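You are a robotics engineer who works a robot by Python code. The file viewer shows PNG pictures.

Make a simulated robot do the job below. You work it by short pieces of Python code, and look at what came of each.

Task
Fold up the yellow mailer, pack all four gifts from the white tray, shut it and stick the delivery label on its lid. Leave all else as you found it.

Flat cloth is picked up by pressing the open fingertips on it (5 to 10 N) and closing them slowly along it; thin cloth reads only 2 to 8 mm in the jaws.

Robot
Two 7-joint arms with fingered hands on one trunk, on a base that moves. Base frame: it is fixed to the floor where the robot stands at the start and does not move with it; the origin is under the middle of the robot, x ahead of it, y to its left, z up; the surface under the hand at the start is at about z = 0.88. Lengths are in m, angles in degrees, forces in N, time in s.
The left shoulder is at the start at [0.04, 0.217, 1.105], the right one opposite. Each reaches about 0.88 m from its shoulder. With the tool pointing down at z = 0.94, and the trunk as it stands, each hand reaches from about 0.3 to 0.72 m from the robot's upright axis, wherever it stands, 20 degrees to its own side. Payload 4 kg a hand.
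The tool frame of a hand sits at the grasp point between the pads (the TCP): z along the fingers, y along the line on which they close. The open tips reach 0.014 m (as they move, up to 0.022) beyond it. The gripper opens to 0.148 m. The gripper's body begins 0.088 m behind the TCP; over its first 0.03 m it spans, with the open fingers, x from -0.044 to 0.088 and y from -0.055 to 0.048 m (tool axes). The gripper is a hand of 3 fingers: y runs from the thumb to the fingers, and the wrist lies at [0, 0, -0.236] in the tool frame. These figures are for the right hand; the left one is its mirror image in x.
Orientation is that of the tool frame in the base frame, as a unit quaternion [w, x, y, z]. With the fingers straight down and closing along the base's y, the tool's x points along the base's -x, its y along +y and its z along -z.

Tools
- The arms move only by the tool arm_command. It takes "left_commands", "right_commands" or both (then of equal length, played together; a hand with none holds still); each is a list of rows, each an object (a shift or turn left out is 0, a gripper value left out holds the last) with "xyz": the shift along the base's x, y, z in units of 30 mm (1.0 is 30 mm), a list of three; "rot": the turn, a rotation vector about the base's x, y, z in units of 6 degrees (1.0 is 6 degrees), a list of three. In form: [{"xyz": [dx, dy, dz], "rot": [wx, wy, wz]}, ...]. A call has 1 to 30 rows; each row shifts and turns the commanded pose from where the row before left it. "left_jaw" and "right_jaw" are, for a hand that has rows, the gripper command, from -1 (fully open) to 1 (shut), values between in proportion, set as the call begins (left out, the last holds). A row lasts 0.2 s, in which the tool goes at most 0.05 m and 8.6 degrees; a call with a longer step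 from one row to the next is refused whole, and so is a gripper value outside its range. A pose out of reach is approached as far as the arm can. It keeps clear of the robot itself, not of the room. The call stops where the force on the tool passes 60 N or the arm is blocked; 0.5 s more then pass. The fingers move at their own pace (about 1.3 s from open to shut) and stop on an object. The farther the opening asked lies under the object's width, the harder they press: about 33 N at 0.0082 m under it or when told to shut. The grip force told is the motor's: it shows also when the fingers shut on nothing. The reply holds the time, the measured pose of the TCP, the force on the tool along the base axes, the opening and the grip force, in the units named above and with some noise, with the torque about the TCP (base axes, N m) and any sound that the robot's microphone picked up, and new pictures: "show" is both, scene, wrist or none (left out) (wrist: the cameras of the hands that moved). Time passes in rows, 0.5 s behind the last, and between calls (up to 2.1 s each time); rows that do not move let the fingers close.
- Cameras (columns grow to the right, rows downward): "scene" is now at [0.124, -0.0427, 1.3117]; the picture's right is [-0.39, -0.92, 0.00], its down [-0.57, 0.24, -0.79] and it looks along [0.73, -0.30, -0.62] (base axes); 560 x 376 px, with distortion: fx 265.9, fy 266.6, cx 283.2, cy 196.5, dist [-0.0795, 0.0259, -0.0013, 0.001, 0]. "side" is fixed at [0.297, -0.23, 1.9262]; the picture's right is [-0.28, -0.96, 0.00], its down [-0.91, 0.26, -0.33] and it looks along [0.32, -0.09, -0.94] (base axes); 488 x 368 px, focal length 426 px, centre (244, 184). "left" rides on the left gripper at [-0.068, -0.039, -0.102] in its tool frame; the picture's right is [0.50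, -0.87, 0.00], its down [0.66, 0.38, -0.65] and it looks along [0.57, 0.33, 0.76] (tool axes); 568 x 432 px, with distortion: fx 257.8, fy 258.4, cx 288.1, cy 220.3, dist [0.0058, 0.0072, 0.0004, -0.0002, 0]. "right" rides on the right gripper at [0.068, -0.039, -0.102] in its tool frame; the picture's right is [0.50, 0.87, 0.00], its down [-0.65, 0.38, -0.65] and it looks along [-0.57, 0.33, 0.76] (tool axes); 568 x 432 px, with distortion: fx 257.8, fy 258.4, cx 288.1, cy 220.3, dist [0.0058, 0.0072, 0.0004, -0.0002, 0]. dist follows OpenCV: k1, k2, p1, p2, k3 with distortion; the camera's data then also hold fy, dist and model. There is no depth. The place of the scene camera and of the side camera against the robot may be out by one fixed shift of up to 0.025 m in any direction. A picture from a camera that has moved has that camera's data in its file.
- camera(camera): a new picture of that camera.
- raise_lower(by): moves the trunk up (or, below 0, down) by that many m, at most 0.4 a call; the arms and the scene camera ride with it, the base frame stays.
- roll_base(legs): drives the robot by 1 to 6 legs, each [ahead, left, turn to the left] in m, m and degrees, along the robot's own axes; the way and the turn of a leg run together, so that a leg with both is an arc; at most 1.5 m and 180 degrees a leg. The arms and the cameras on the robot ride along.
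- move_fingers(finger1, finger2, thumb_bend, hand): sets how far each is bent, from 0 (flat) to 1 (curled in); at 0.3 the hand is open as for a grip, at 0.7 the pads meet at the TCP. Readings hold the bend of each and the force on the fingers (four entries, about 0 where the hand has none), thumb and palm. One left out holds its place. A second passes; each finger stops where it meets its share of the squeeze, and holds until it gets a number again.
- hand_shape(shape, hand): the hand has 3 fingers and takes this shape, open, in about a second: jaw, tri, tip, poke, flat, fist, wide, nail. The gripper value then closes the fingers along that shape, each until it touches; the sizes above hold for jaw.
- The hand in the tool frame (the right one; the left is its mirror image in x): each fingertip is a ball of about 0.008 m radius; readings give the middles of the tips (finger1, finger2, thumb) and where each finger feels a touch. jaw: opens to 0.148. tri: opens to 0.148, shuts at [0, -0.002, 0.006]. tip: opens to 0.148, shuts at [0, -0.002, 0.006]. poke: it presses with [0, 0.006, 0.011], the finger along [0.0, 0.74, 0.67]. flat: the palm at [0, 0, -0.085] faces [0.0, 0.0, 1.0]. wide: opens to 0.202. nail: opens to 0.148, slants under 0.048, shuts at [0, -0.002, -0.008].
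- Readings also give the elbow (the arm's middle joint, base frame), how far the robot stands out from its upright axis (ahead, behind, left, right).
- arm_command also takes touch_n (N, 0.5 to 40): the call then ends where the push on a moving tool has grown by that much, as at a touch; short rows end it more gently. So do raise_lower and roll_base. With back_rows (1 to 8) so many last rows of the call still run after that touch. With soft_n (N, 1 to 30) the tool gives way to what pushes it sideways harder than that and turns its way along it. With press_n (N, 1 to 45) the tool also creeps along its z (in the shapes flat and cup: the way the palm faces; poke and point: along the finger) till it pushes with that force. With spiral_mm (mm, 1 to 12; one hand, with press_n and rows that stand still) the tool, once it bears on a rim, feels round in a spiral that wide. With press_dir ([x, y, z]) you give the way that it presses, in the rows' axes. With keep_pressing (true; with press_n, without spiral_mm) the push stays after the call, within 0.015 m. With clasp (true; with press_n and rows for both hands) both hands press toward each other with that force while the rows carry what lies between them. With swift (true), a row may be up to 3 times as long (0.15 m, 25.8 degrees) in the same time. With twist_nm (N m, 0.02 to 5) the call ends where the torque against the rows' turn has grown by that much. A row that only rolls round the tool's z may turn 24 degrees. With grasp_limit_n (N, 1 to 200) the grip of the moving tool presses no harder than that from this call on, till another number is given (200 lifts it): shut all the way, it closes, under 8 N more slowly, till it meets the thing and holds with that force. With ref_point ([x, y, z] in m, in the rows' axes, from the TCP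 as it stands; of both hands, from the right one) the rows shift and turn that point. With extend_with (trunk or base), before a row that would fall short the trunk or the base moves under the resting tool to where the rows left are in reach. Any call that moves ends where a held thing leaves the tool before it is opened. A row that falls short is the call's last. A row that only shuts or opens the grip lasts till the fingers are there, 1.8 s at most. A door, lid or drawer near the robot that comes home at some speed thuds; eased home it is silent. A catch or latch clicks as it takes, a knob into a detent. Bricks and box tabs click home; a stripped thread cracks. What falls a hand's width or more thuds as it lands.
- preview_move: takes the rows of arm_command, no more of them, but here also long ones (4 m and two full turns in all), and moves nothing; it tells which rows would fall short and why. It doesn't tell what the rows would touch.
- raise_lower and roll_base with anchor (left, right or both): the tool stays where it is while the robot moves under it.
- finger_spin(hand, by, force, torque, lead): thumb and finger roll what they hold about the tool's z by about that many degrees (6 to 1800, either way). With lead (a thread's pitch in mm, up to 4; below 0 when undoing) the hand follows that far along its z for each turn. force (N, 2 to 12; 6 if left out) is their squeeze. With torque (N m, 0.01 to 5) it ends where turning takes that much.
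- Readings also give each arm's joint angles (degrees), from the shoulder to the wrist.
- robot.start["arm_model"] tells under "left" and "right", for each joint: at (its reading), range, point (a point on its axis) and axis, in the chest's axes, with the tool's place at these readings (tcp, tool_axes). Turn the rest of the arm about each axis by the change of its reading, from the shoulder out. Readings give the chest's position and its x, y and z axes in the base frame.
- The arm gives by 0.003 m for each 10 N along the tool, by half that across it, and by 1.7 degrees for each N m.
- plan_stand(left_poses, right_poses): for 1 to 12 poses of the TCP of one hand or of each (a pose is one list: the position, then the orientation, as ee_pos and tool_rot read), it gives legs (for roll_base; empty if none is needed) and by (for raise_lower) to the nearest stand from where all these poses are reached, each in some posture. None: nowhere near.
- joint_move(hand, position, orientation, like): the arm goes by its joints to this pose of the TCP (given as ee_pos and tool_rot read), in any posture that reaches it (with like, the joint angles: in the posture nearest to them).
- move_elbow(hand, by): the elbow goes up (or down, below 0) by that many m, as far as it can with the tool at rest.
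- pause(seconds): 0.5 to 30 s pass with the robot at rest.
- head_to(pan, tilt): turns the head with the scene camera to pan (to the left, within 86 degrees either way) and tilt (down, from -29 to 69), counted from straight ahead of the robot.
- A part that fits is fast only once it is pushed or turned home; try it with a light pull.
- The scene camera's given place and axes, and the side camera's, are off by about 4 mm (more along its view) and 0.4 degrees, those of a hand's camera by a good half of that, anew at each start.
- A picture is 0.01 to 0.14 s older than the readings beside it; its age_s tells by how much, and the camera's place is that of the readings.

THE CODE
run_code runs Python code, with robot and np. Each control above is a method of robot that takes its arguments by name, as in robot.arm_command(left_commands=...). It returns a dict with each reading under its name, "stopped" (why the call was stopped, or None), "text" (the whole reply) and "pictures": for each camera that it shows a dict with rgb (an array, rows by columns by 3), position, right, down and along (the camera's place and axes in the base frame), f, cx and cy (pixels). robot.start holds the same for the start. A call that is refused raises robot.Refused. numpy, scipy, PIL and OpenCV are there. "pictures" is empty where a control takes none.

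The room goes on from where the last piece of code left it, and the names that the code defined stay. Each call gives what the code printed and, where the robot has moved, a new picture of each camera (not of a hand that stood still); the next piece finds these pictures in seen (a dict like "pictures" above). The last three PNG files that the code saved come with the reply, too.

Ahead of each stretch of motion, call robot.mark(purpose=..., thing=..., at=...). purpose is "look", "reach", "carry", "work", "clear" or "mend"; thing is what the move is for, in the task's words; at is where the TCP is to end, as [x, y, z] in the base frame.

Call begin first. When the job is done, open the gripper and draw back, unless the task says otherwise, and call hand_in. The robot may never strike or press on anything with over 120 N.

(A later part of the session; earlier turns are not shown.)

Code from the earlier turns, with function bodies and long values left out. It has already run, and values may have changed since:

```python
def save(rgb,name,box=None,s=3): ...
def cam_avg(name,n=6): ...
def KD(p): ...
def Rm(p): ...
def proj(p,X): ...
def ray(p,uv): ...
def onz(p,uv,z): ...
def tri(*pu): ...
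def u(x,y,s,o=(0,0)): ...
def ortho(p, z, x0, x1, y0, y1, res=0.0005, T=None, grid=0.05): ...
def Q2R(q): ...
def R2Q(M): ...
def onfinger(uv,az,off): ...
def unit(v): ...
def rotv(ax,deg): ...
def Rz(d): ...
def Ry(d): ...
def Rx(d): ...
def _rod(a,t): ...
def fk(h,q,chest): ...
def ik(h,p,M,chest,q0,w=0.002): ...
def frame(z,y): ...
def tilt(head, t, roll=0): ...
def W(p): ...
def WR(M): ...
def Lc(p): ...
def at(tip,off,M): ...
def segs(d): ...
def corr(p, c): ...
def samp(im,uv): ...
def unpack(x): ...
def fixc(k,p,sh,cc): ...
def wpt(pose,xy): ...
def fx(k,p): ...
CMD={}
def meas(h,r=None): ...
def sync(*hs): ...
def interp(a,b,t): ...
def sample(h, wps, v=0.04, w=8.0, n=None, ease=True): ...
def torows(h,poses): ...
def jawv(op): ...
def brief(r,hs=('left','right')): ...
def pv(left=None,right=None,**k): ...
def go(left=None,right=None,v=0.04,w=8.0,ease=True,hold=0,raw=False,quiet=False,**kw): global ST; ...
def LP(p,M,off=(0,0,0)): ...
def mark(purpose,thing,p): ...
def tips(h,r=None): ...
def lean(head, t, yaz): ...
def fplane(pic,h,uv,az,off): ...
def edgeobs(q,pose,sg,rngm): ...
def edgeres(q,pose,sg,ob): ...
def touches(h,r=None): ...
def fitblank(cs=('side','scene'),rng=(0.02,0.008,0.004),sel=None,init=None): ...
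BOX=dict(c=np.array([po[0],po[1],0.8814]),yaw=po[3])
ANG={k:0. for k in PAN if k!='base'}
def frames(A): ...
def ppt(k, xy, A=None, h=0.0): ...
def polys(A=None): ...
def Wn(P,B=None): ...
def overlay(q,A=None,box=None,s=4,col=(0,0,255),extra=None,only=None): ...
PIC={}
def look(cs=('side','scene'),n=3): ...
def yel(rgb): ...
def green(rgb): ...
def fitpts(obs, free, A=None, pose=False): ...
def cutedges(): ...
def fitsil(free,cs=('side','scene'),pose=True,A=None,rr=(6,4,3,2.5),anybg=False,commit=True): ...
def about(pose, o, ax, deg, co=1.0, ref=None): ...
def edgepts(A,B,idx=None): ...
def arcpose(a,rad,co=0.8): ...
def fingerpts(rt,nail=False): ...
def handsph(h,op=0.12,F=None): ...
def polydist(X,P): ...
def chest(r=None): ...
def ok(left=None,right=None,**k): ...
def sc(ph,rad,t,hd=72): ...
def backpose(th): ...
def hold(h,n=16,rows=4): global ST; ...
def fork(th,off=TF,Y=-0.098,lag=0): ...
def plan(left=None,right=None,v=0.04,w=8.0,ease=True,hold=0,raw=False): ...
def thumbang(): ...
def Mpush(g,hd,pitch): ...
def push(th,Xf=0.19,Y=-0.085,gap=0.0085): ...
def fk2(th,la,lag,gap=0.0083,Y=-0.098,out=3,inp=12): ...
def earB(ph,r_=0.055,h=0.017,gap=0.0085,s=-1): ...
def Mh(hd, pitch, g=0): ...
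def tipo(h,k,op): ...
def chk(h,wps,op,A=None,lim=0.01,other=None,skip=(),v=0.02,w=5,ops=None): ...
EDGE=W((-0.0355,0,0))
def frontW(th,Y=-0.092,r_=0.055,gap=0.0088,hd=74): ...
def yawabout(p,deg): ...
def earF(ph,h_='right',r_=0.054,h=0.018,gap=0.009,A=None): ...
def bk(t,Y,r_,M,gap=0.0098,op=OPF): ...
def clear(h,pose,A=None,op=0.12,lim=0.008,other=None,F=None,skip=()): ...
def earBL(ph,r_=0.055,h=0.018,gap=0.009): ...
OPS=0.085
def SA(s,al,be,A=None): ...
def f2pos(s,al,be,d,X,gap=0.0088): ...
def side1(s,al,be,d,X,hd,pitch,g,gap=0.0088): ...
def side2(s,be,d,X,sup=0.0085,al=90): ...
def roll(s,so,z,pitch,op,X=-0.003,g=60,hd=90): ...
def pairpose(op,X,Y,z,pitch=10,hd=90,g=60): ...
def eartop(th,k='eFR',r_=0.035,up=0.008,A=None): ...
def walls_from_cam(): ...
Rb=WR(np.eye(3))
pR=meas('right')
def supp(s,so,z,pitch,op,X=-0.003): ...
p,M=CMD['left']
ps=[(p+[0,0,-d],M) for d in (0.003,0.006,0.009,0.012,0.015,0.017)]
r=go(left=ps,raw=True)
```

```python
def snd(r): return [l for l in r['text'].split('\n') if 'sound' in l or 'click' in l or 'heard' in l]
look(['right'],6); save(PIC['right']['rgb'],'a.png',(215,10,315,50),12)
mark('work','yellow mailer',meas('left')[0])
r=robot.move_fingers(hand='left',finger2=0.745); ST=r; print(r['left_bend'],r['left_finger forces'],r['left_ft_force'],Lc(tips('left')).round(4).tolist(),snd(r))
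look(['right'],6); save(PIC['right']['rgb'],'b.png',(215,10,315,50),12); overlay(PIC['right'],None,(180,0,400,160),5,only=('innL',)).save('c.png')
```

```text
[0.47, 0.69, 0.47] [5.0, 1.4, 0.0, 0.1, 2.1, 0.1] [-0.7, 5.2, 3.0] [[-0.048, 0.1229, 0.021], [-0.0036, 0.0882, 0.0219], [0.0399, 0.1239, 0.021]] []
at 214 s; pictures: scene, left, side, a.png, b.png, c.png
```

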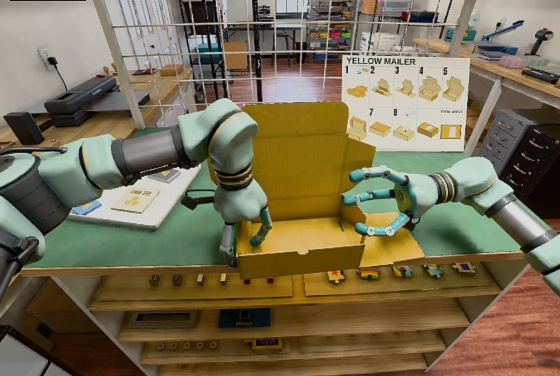

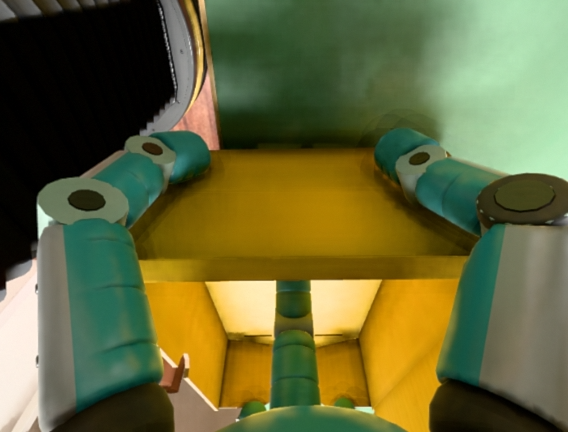

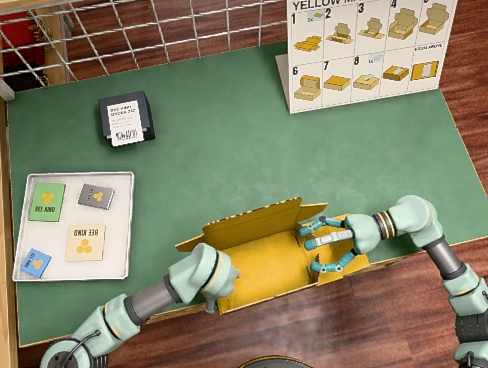

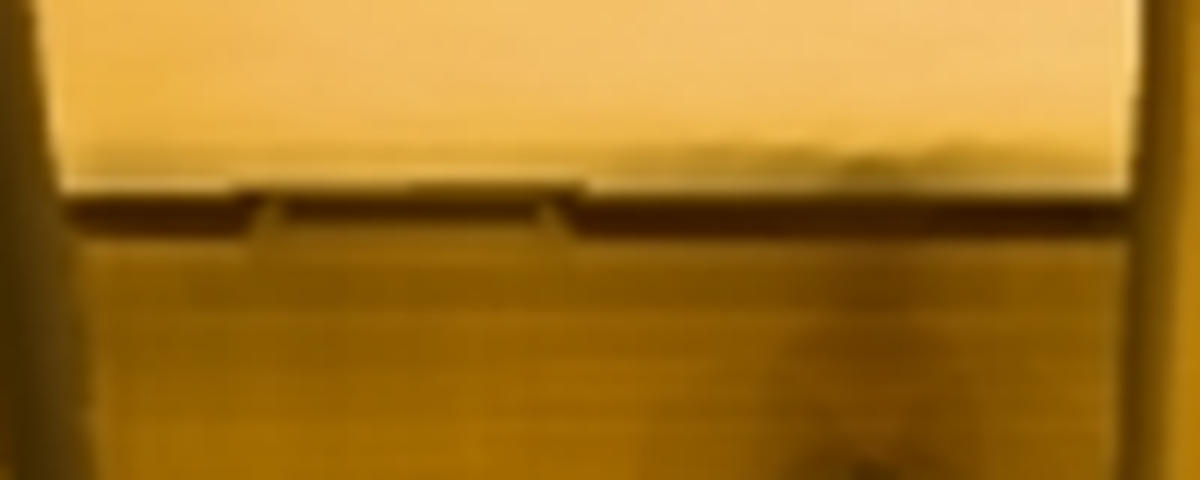

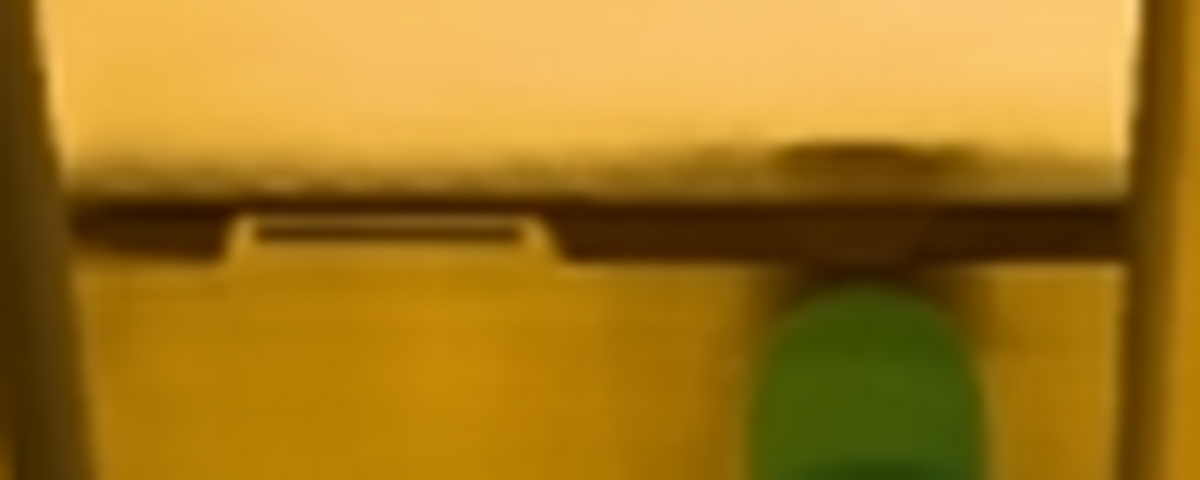

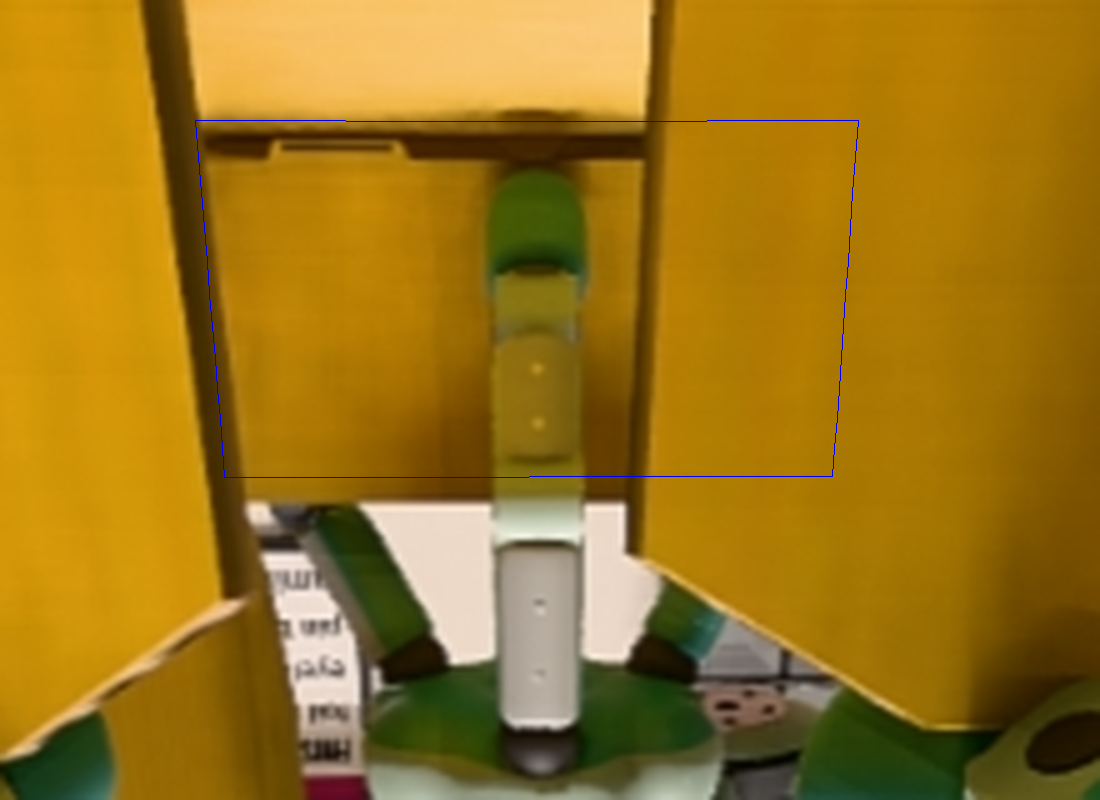

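```python
ANG.update(SA(1,89,166)); pL=meas('left'); OPL=[OPS,0.004,OPS]
def thumbrim(s,X,Y,z,pitch=14,op=0.148,g=60,hd=90):
    h='right' if s>0 else 'left'
    return LP((X,Y,z),Mh(s*hd,pitch,s*g),tipo(h,'th',op))
def clear2(h,pose,op,pO,opO,lim=0.015,A=None,skip=()):
    o=clear(h,pose,A,op,lim,None,skip=skip); nm,C,rad=handsph(h,op); n2,C2,r2=handsph('left' if h=='right' else 'right',opO)
    X=C@pose[1].T+pose[0]; X2=C2@pO[1].T+pO[0]; D=np.linalg.norm(X[:,None]-X2[None],axis=2)-rad[:,None]-r2[None]; i,j=np.unravel_index(D.argmin(),D.shape)
    o[nm[i]+'-other '+n2[j]]=int(round(D[i,j]*1000)); return o
pT=thumbrim(1,-0.036,0.108,0.0795)
print(clear2('right',pT,0.148,pL,OPL,0.02)); q,e,a=ik('right',*pT,chest(),ST['right_joint angles']); print(q.round(),e,Lc(fk('right',q,chest())[2][3]).round(2))
p,M=CMD['right']
w1=[(p+[0,0,0.022],M),(p+Rb@[-0.03,-0.004,0.036],M)]
w2=[thumbrim(1,-0.035,-0.10,0.093,12),thumbrim(1,-0.04,-0.02,0.093,13),thumbrim(1,-0.039,0.085,0.090),thumbrim(1,-0.036,0.108,0.085)]
sv=CMD['right']; CMD['right']=w1[-1]
for i,p_ in enumerate(sample('right',w2,v=0.02,ease=False)): print(clear2('right',p_,min(0.148,0.09+0.02*i),pL,OPL,0.012),end=' ')
CMD['right']=sv
pv(right=w1+w2,v=0.03)
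```

```text
{'cam-front': 14, 'thd-eFL': 10, 'thT-eFL': 7, 'thd-outL': 8, 'thT-outL': 5, 'thd-rimL': 3, 'thT-rimL': 1, 'thd-innL': 3, 'thT-innL': 1, 'thT-other f1p': 5}
[  50.   24.  -44.  118. -103.   66.   77.] 1.120626145062966e-05 [-0.23 -0.31  0.02]
{'thT-other f2m': 158} {'thT-other f2m': 154} {'thT-other f2m': 151} {'thT-other f2m': 148} {'thT-other f2m': 130} {'thT-other f2m': 112} {'thT-other f2m': 95} {'thT-other f2p': 78} {'thT-other f2p': 61} {'thT-other f2p': 45} {'thT-other f2p': 31} {'thT-other f2p': 21} {'thd-other f2p': 19} {'thT-other f1p': 19} {'thT-outL': 9, 'thd-rimL': 8, 'thT-rimL': 6, 'thd-innL': 8, 'thT-innL': 6, 'thT-other f1p': 4} preview 13 rows: every row is in reach
right fingertips at the last pose, as now bent (base frame): [[0.295, -0.18, 0.982], [0.327, -0.158, 1.07], [0.373, -0.181, 0.979]]
at 214 s; pictures: scene, side
```

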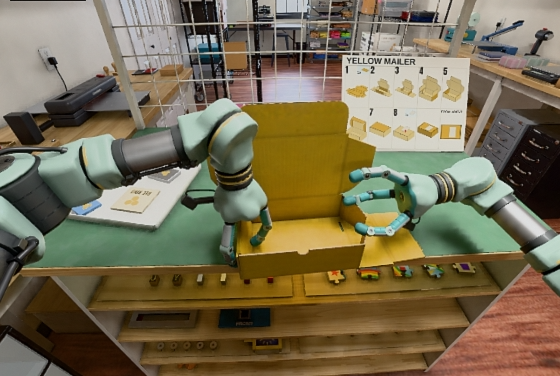

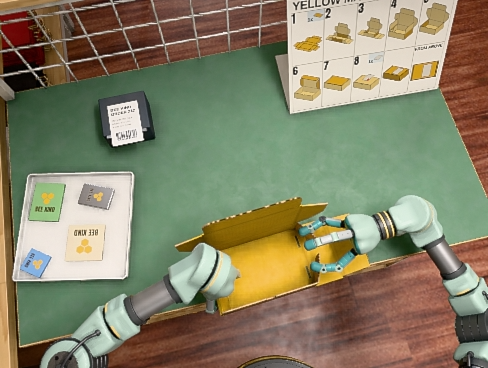

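```python
mark('clear','yellow mailer',w1[-1][0])
r=go(right=w1,v=0.025); print(Lc(tips('left')).round(4))
if not r['stopped']:
    sync('right')
    w2=[thumbrim(1,-0.033,-0.10,0.096,12),thumbrim(1,-0.038,-0.02,0.095,13),thumbrim(1,-0.036,0.08,0.092),thumbrim(1,-0.032,0.105,0.087)]
    ok(right=w2,v=0.032)
    mark('reach','yellow mailer',w2[-1][0])
    r=go(right=w2,v=0.032,right_jaw=-1,hold=1); print(Lc(tips('right')).round(4),Lc(tips('left')).round(4))
look(['side','scene','right','left'],3); ANG.update(back=86,front=85,lid=-2); fitsil(['back','lid','dustR','dustL'])
overlay(PIC['side'],None,(160,190,400,345),5).save('a.png');overlay(PIC['scene'],None,(190,150,430,310),5).save('b.png'); overlay(PIC['right'],None,None,2,only=('innL','front','rimL')).save('c.png')
```

```text
t 215.1 stopped: stopped in row 4 (right hand): the held thing left the tool; the commanded pose is now the measured one
  left L [-0.0015  0.0982  0.0258] err [ 3.5 -0.1  0.5] 0.4deg F [0.1, 0.2, 0.3] ff [1.3, 1.6, 0.1, 0.0, 0.4, 0.0] op 0.072 q [91, 26, -84, 98, -125, 114, 70]
  right L [-0.0056 -0.1163  0.1091] err [ 27.5   2.1 -16.4] 0.3deg F [-0.1, -0.4, 0.8] ff [0.1, 0.1, 0.1, 0.0, 0.0, 0.1] op 0.069 q [57, 44, -45, 83, -68, 88, 24]
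  > left_touch: [[-0.0326, 0.0323, 0.0065], [0.0015, 0.0013, 0.0056], [0.0071, -0.0466, 0.006]]
  > right joints allow a turn about the tool's z of: [200.0, -190.0]
  > stopped in row 4 (right hand): the held thing left the tool; the commanded pose is now the measured one
[[-0.0459  0.1174  0.0183]
 [-0.001   0.0887  0.022 ]
 [ 0.041   0.1225  0.0183]]
{'back': '88.4±0.8', 'lid': '-5.0±1.0', 'dustR': '4.6±1.0', 'dustL': '3.6±1.4', 'dx': '8.1±0.6', 'dy': '-5.7±0.3', 'dyaw': '2.2±0.2'} [('side', 141), ('scene', 92)] rms 0.65
at 215 s; pictures: scene, right, side, a.png, b.png, c.png
```

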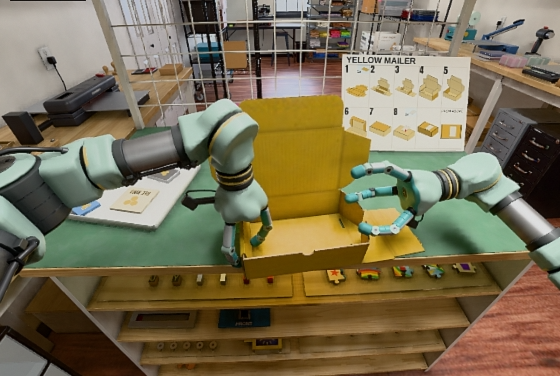

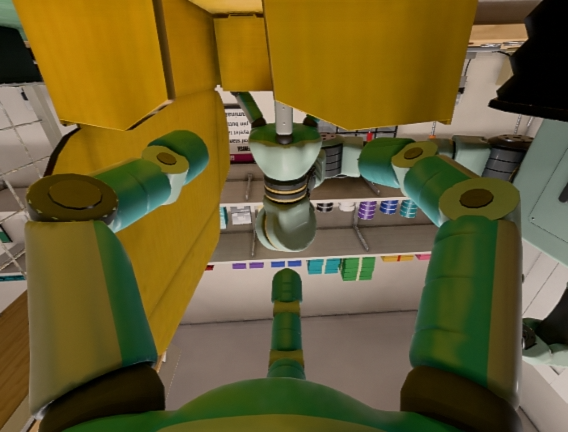

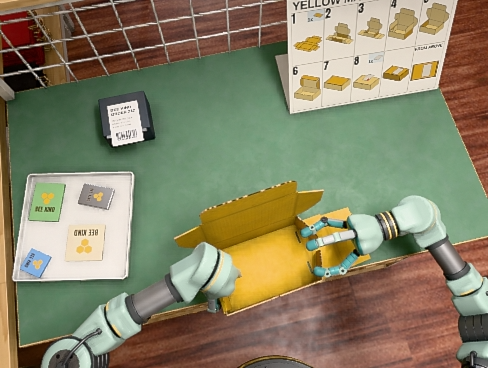

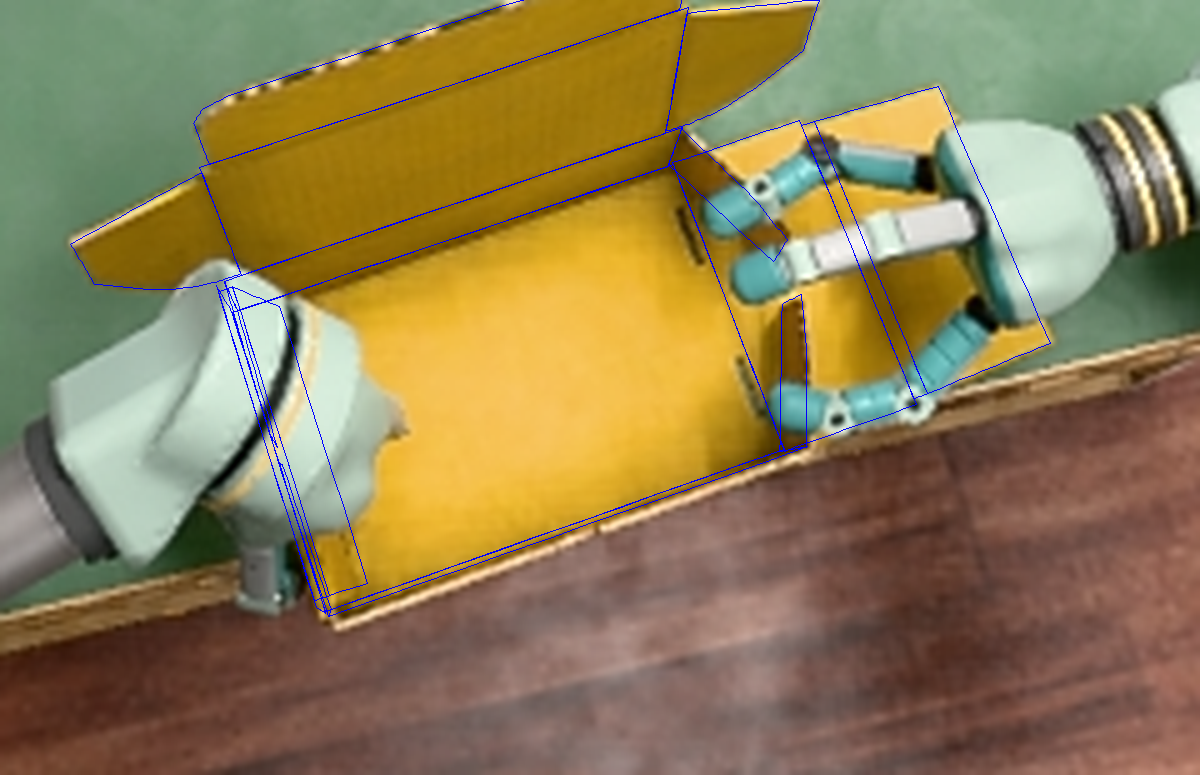

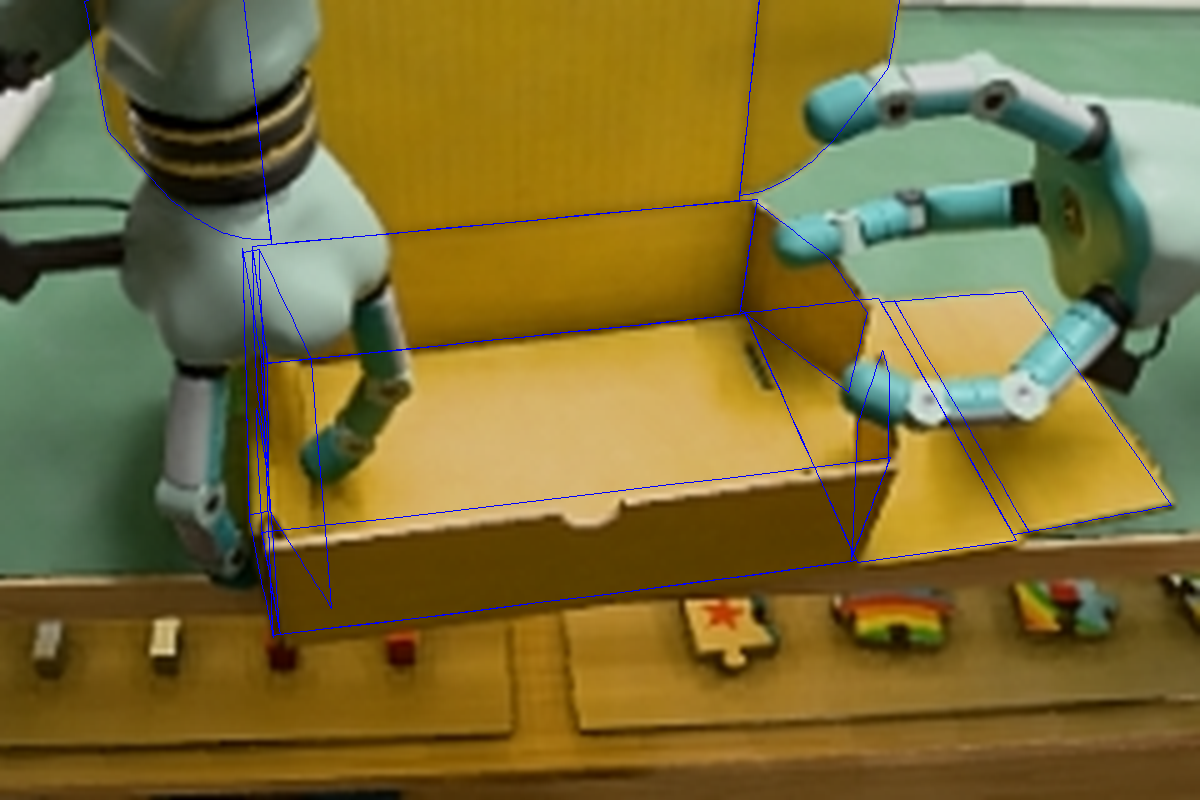

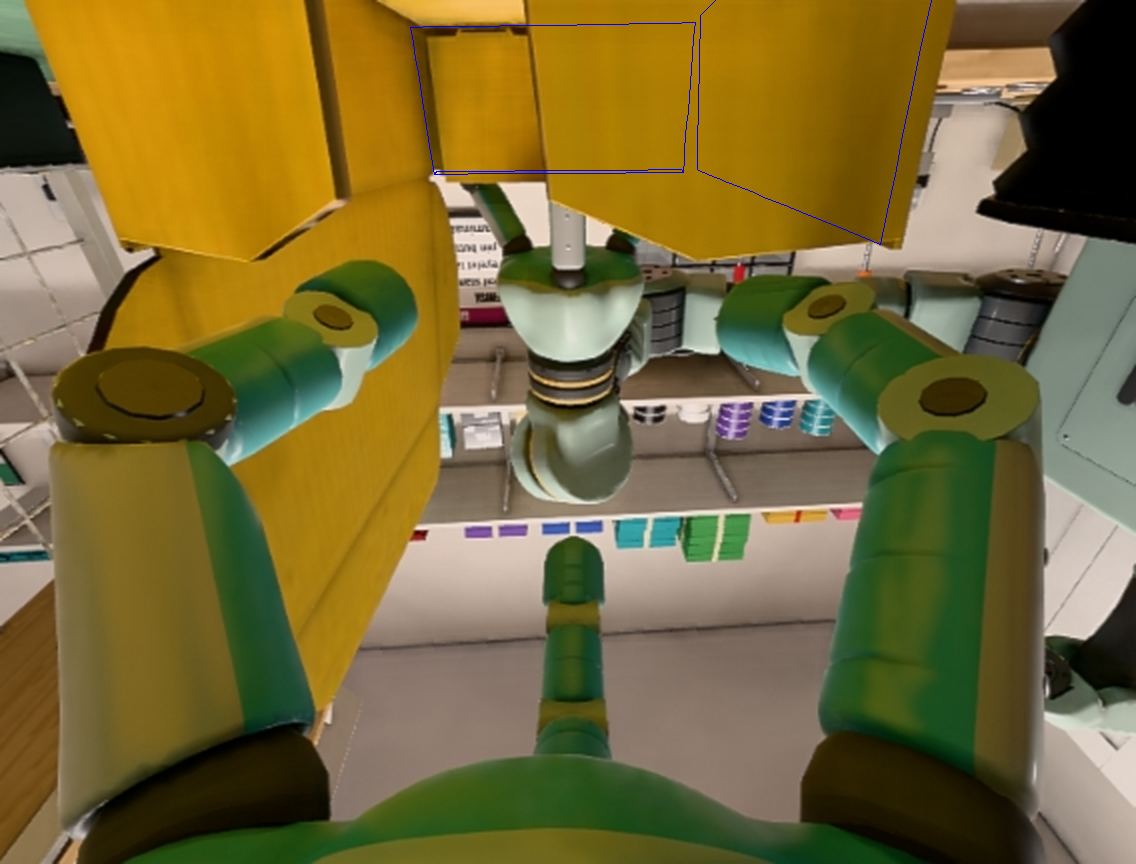

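```python
ANG.update(front=81); ANG.update(SA(1,88,163)); sync('right'); pL=meas('left'); Rb=WR(np.eye(3))
print(Lc(tips('left')).round(4),Lc(tips('right')).round(4),BOX)
w2=[thumbrim(1,0.02,-0.115,0.095,11),thumbrim(1,-0.033,-0.09,0.098,12),thumbrim(1,-0.04,-0.02,0.096,13),thumbrim(1,-0.039,0.08,0.092),thumbrim(1,-0.035,0.106,0.087)]
for i,p_ in enumerate(sample('right',w2,v=0.02,ease=False)): print(clear2('right',p_,min(0.148,0.09+0.025*i),pL,OPL,0.012),end=' ')
```

```text
[[-0.0491  0.1252  0.0183]
 [-0.0054  0.0947  0.022 ]
 [ 0.0379  0.1269  0.0183]] [[-0.059  -0.1065  0.0878]
 [-0.0164 -0.0921  0.174 ]
 [ 0.025  -0.1084  0.0832]] {'c': array([ 0.4421, -0.2973,  0.88  ]), 'yaw': np.float64(2.557473689827306)}
{'f2T-other palm': 156} {'f2T-other wrist': 159} {'f2T-other wrist': 150} {'f2T-other wrist': 145} {'f2T-other wrist': 144} {'thT-other f2m': 134} {'thT-other f2p': 116} {'thT-other f2p': 99} {'thT-other f2p': 82} {'thT-other f2p': 65} {'cam-front': 9, 'cam-eFR': 10, 'thT-other f2p': 48} {'cam-front': 8, 'thT-other f2p': 33} {'cam-front': 8, 'thT-other f2p': 21} {'cam-front': 8, 'thT-other f2p': 16} {'cam-front': 6, 'thd-other f2p': 17} {'cam-front': 3, 'thT-eFL': 10, 'thd-rimL': 11, 'thT-rimL': 9, 'thd-innL': 11, 'thT-innL': 9, 'thT-other f1p': 10}
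at 215 s; pictures: none, as the robot has not moved
```

```python
w2=[thumbrim(1,0.02,-0.115,0.095,11,g=58),thumbrim(1,-0.033,-0.09,0.098,12,g=52),thumbrim(1,-0.04,-0.02,0.096,13,g=50),thumbrim(1,-0.039,0.08,0.092,g=50),thumbrim(1,-0.035,0.107,0.087,g=50)]
print([clear2('right',p_,0.148,pL,OPL,0.012) for p_ in w2[1:]])
ok(right=w2,v=0.032)
mark('reach','yellow mailer',w2[-1][0])
r=go(right=w2,v=0.032,right_jaw=-1,hold=1); print(Lc(tips('right')).round(4),Lc(tips('left')).round(4))
look(['side','scene','right','left'],3)
overlay(PIC['scene'],None,(200,190,320,300),8,only=('rimL','front')).save('b.png'); overlay(PIC['right'],None,None,2,only=('innL','front','rimL')).save('c.png'); overlay(PIC['left'],None,None,2,only=('outL','front','rimL')).save('a.png')
```

```text
[{'f2T-other wrist': 133}, {'f2T-other wrist': 74}, {'thd-other f2p': 16}, {'thT-eFL': 10, 'thd-rimL': 11, 'thT-rimL': 8, 'thd-innL': 11, 'thT-innL': 8, 'thT-other f1p': 9}]
preview 11 rows: every row is in reach
right fingertips at the last pose, as now bent (base frame): [[0.294, -0.186, 1.006], [0.349, -0.164, 1.083], [0.376, -0.187, 0.988]]
t 218.1 stopped: None
  left L [-0.0078  0.1041  0.0262] err [ 1.2 -0.4  0.9] 0.2deg F [0.0, -0.5, -0.7] ff [0.9, 1.5, 0.1, 0.1, 0.7, 0.0] op 0.072 q [91, 26, -84, 98, -125, 114, 70]
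  right L [-0.0992  0.1162  0.1421] err [-1.5  2.2  2.5] 0.3deg F [0.0, 0.3, -1.1] ff [0.1, 0.0, 0.1, 0.1, 0.0, 0.1] op 0.1477 q [63, 31, -58, 115, -86, 53, 85]
  > left_touch: [[-0.0312, 0.032, 0.0073], [0.0021, 0.0011, 0.0062], [0.006, -0.0455, 0.0057]]
  > right joints allow a turn about the tool's z of: [90.0, -250.0]
[[-0.1766  0.1155  0.1131]
 [-0.0856  0.1413  0.2199]
 [-0.037   0.1093  0.0906]] [[-0.0515  0.1249  0.0186]
 [-0.0077  0.0945  0.0224]
 [ 0.0355  0.1268  0.0188]]
at 218 s; pictures: scene, right, side, b.png, c.png, a.png
```

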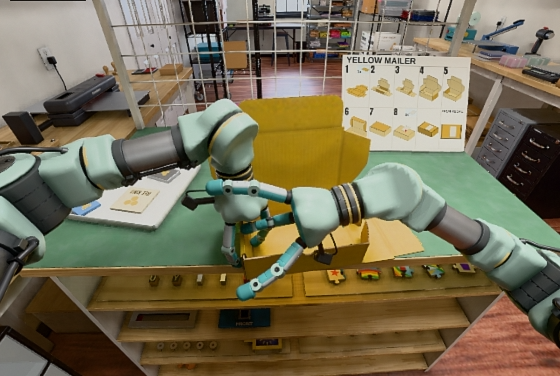

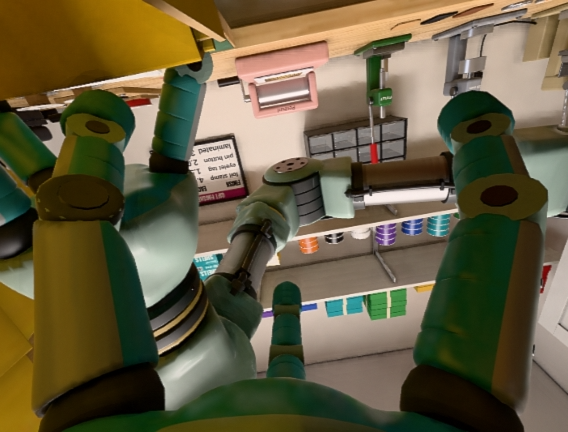

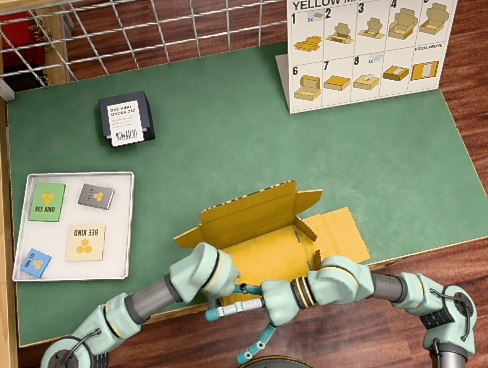

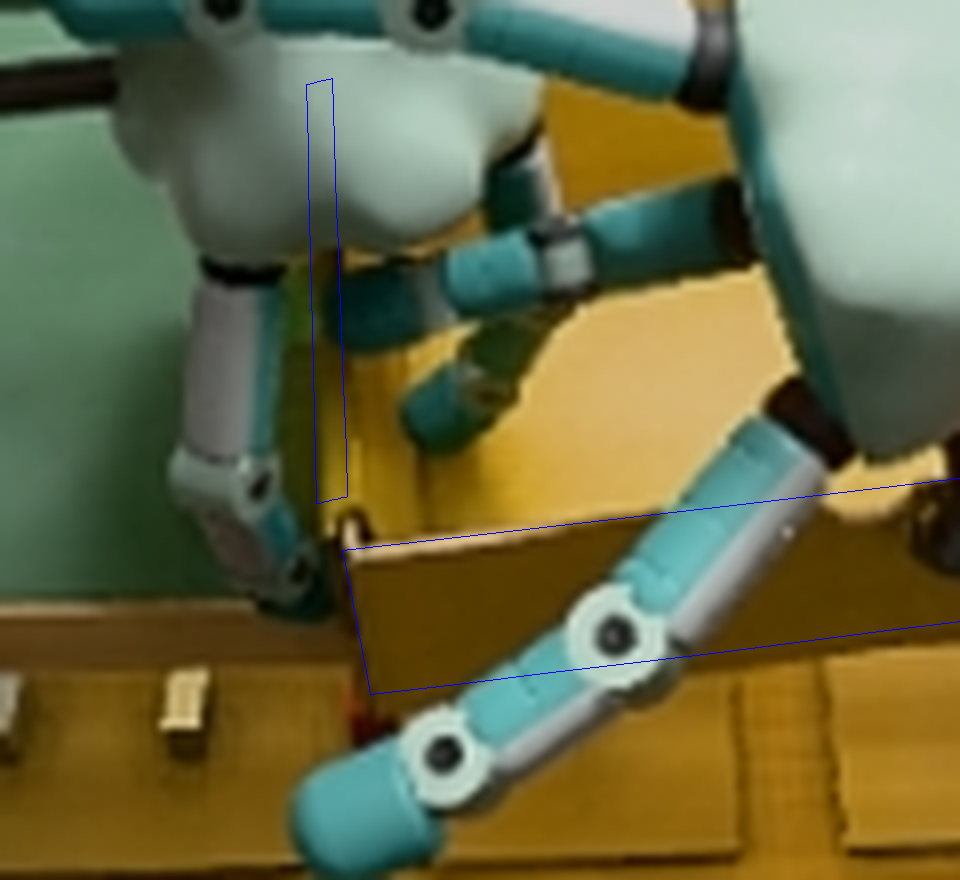

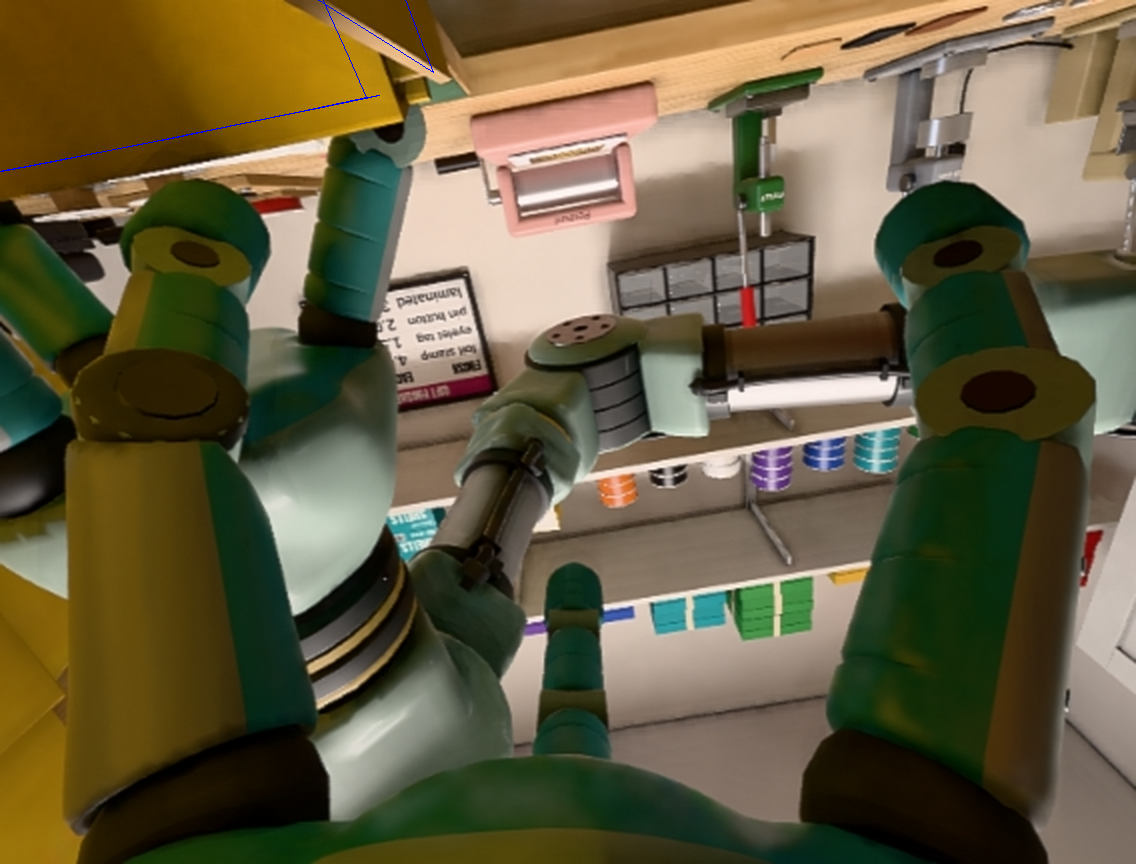

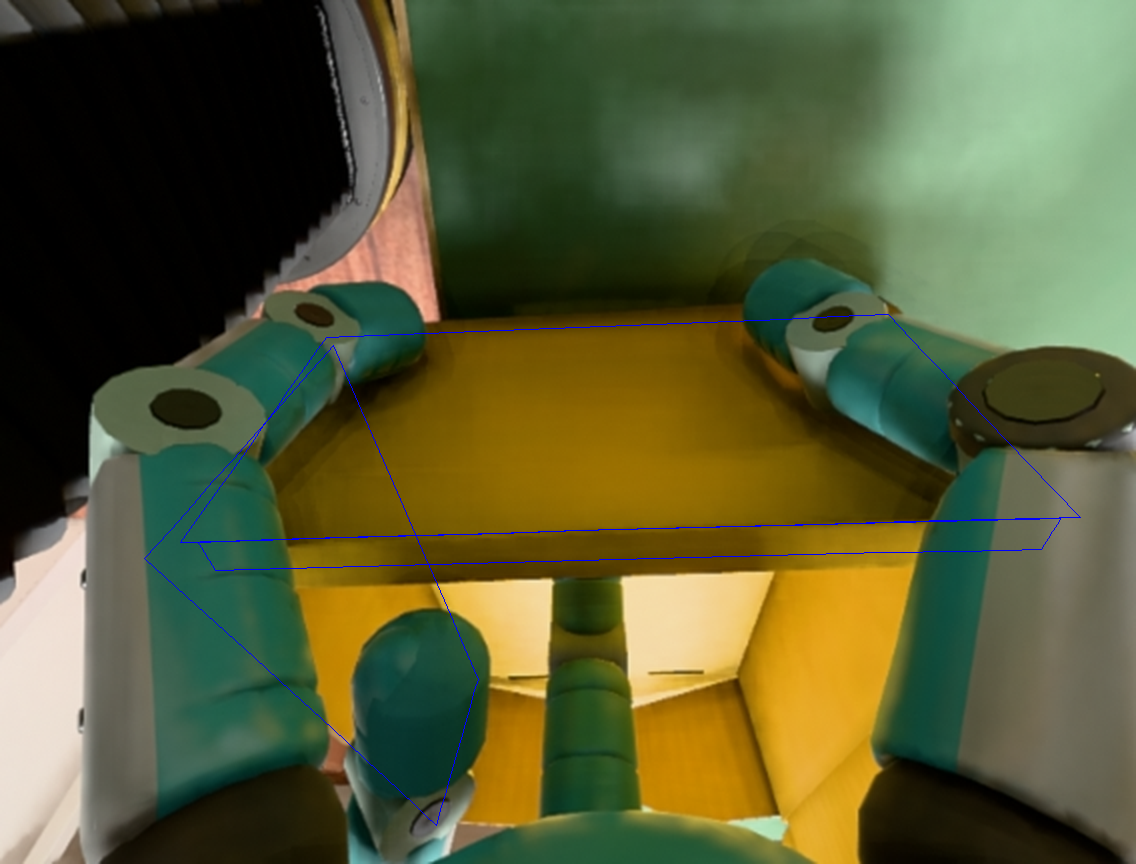

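```python
print('edge X at Y .11:',[Lc(EDGE+Rz(-3.36)@[0,t,0]).round(3) for t in (0.1,-0.25)])
sync('right'); mark('work','yellow mailer',CMD['right'][0]-[0,0,0.011])
p,M=CMD['right']; go(right=[(p-[0,0,0.005],M),(p-[0,0,0.009],M)],raw=True,quiet=True)
r=hold('right',12,4); print(Lc(tips('right'))[2].round(4),touches('right'),r['left_finger forces'],r['left_ft_force'],Lc(tips('left')).round(4).tolist())
look(['scene','right','left'],2)
overlay(PIC['scene'],None,(200,190,320,300),8,only=('rimL','front')).save('b.png'); overlay(PIC['right'],None,(0,0,284,160),4,only=('innL','front','rimL')).save('c.png'); overlay(PIC['left'],None,None,2,only=('outL','front','rimL')).save('a.png')
```

```text
edge X at Y .11: [array([-0.04 ,  0.113,  0.   ]), array([-0.076, -0.235,  0.   ])]
t 220.6 stopped: None
  right L [-0.0979  0.1146  0.1311] err [0. 0. 0.] 0.0deg F [0.2, -1.7, 9.8] ff [0.0, 0.0, 0.1, 0.1, 10.6, 0.1] op 0.1473 q [62, 31, -58, 115, -87, 52, 83]
  > left_mean force: [0.11, 0.85, 0.16]
  > left_touch: [[-0.0325, 0.0309, 0.0067], [0.0018, 0.0013, 0.0067], [0.0053, -0.0458, 0.0056]]
  > right_mean force: [0.9, -1.81, 7.27]
  > right_still pressing with: 12
  > right_touch: [-, -, [0.0045, -0.0868, 0.0126]]
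  > right joints allow a turn about the tool's z of: [90.0, -250.0]
[-0.0345  0.1086  0.082 ] [(2, [-0.0324, 0.1121, 0.0727], [0.0052, -0.0067, 0.0056])] [1.3, 1.1, 0.1, 0.0, 1.1, 0.0] [-0.2, 1.1, 0.4] [[-0.0517, 0.1247, 0.0185], [-0.0079, 0.0944, 0.0223], [0.0353, 0.1267, 0.0187]]
at 222 s; pictures: scene, right, side, b.png, c.png, a.png
```

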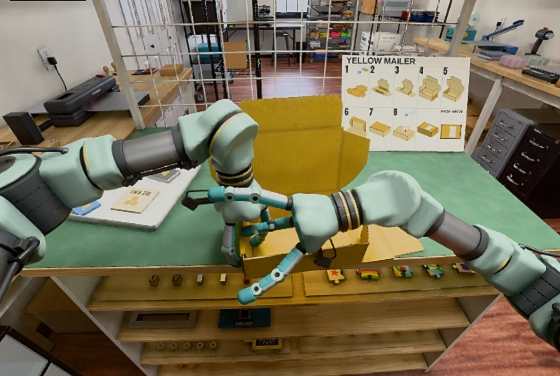

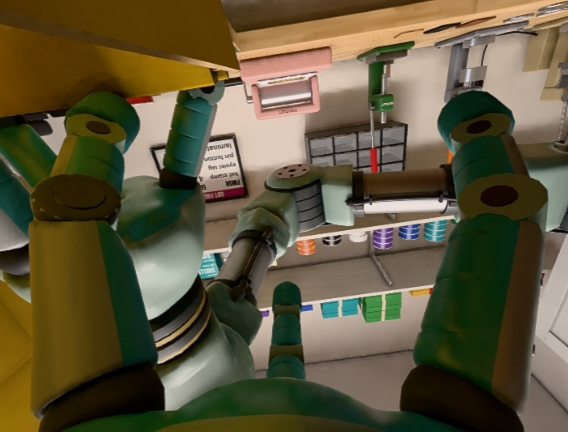

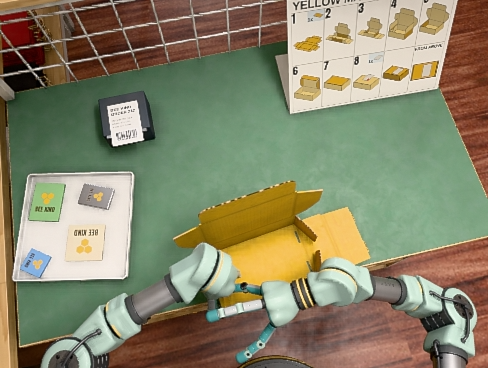

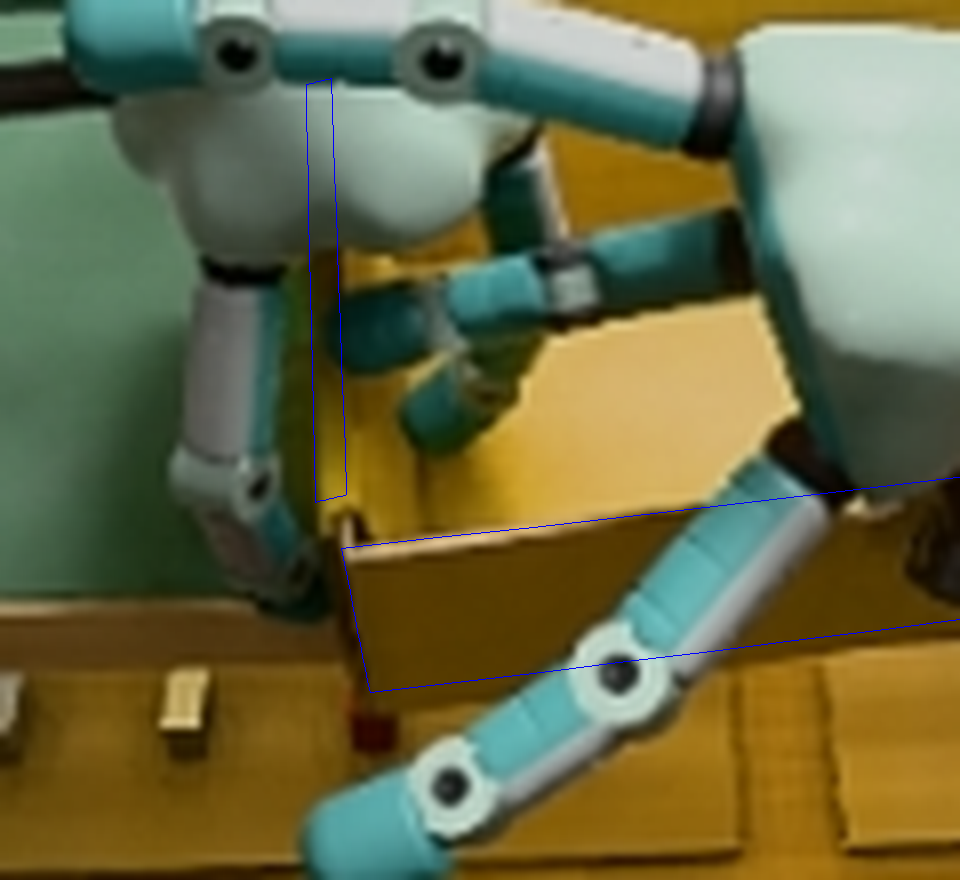

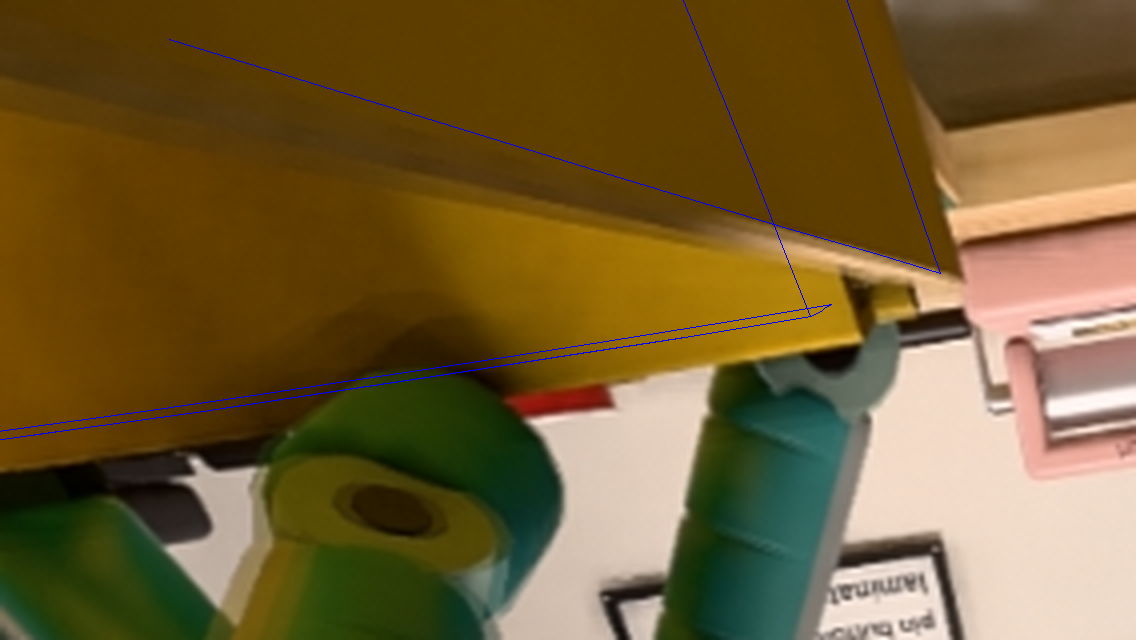

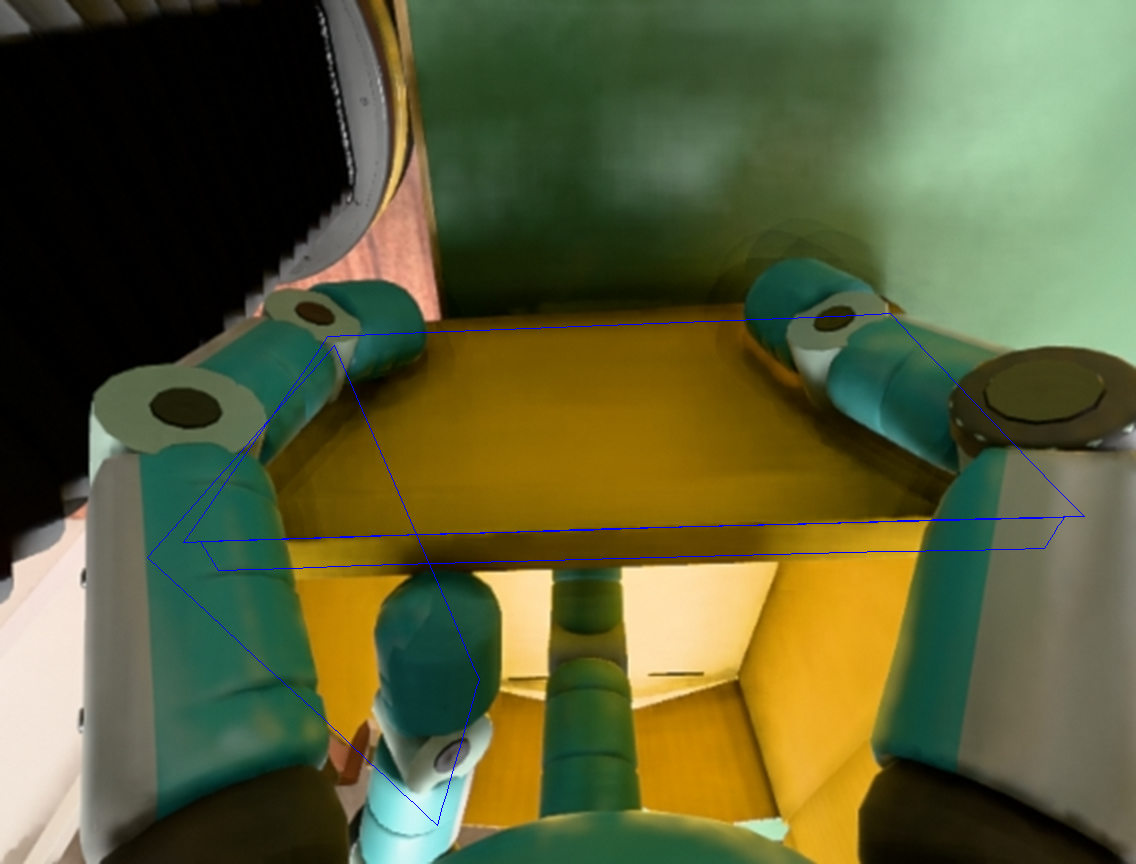

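```python
mark('work','yellow mailer',meas('left')[0])
for i in range(2):
    r=robot.move_fingers(hand='left',finger2=0.765); ST=r; print(r['left_bend'],r['left_finger forces'],r['left_ft_force'],r['right_ft_force'],Lc(tips('left')).round(4).tolist(),Lc(tips('right'))[2].round(4),snd(r))
    if snd(r) or r['left_bend'][1]>0.75: break
brief(r)
look(['scene','right','left'],2)
overlay(PIC['scene'],None,(200,190,320,300),8,only=('rimL','front')).save('b.png'); overlay(PIC['right'],None,(0,0,284,160),4,only=('innL','front','rimL')).save('c.png'); overlay(PIC['left'],None,None,2,only=('outL','front','rimL')).save('a.png')
```

```text
[0.48, 0.72, 0.47] [1.8, 6.1, 0.1, 0.0, 2.0, 0.0] [0.3, -2.5, -0.4] [-2.5, -0.7, 11.1] [[-0.0506, 0.1252, 0.0184], [-0.0078, 0.0968, 0.0227], [0.0357, 0.1267, 0.0179]] [-0.0341  0.1069  0.0803] []
[0.48, 0.72, 0.47] [1.8, 6.9, 0.0, 0.0, 2.2, 0.1] [0.3, -4.6, 0.4] [-2.0, -0.8, 12.3] [[-0.0507, 0.1256, 0.0185], [-0.0079, 0.0972, 0.0228], [0.0372, 0.1271, 0.0185]] [-0.0358  0.1068  0.0798] []
t 224.3 stopped: None
  left L [-0.0077  0.1044  0.0254] err [ 1.3 -0.1  0.1] 0.2deg F [0.3, -4.6, 0.4] ff [1.8, 6.9, 0.0, 0.0, 2.2, 0.1] op 0.072 q [91, 26, -84, 98, -125, 114, 70]
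  right L [-0.0991  0.1138  0.1304] err [-1.2 -0.8  3.9] 0.5deg F [-2.0, -0.8, 12.3] ff [0.0, 0.1, 0.0, 0.0, 13.6, 0.0] op 0.1467 q [61, 31, -58, 115, -86, 52, 82]
  > left_mean force: [0.68, -3.02, -0.1]
  > left_touch: [[-0.0326, 0.0305, 0.0068], [0.0011, -0.0003, 0.0024], [0.0057, -0.0466, 0.0057]]
  > right_mean force: [-2.11, 0.53, 12.13]
  > right_still pressing with: 12
  > right_touch: [-, -, [0.0045, -0.0882, 0.0122]]
at 224 s; pictures: scene, side, b.png, c.png, a.png
```

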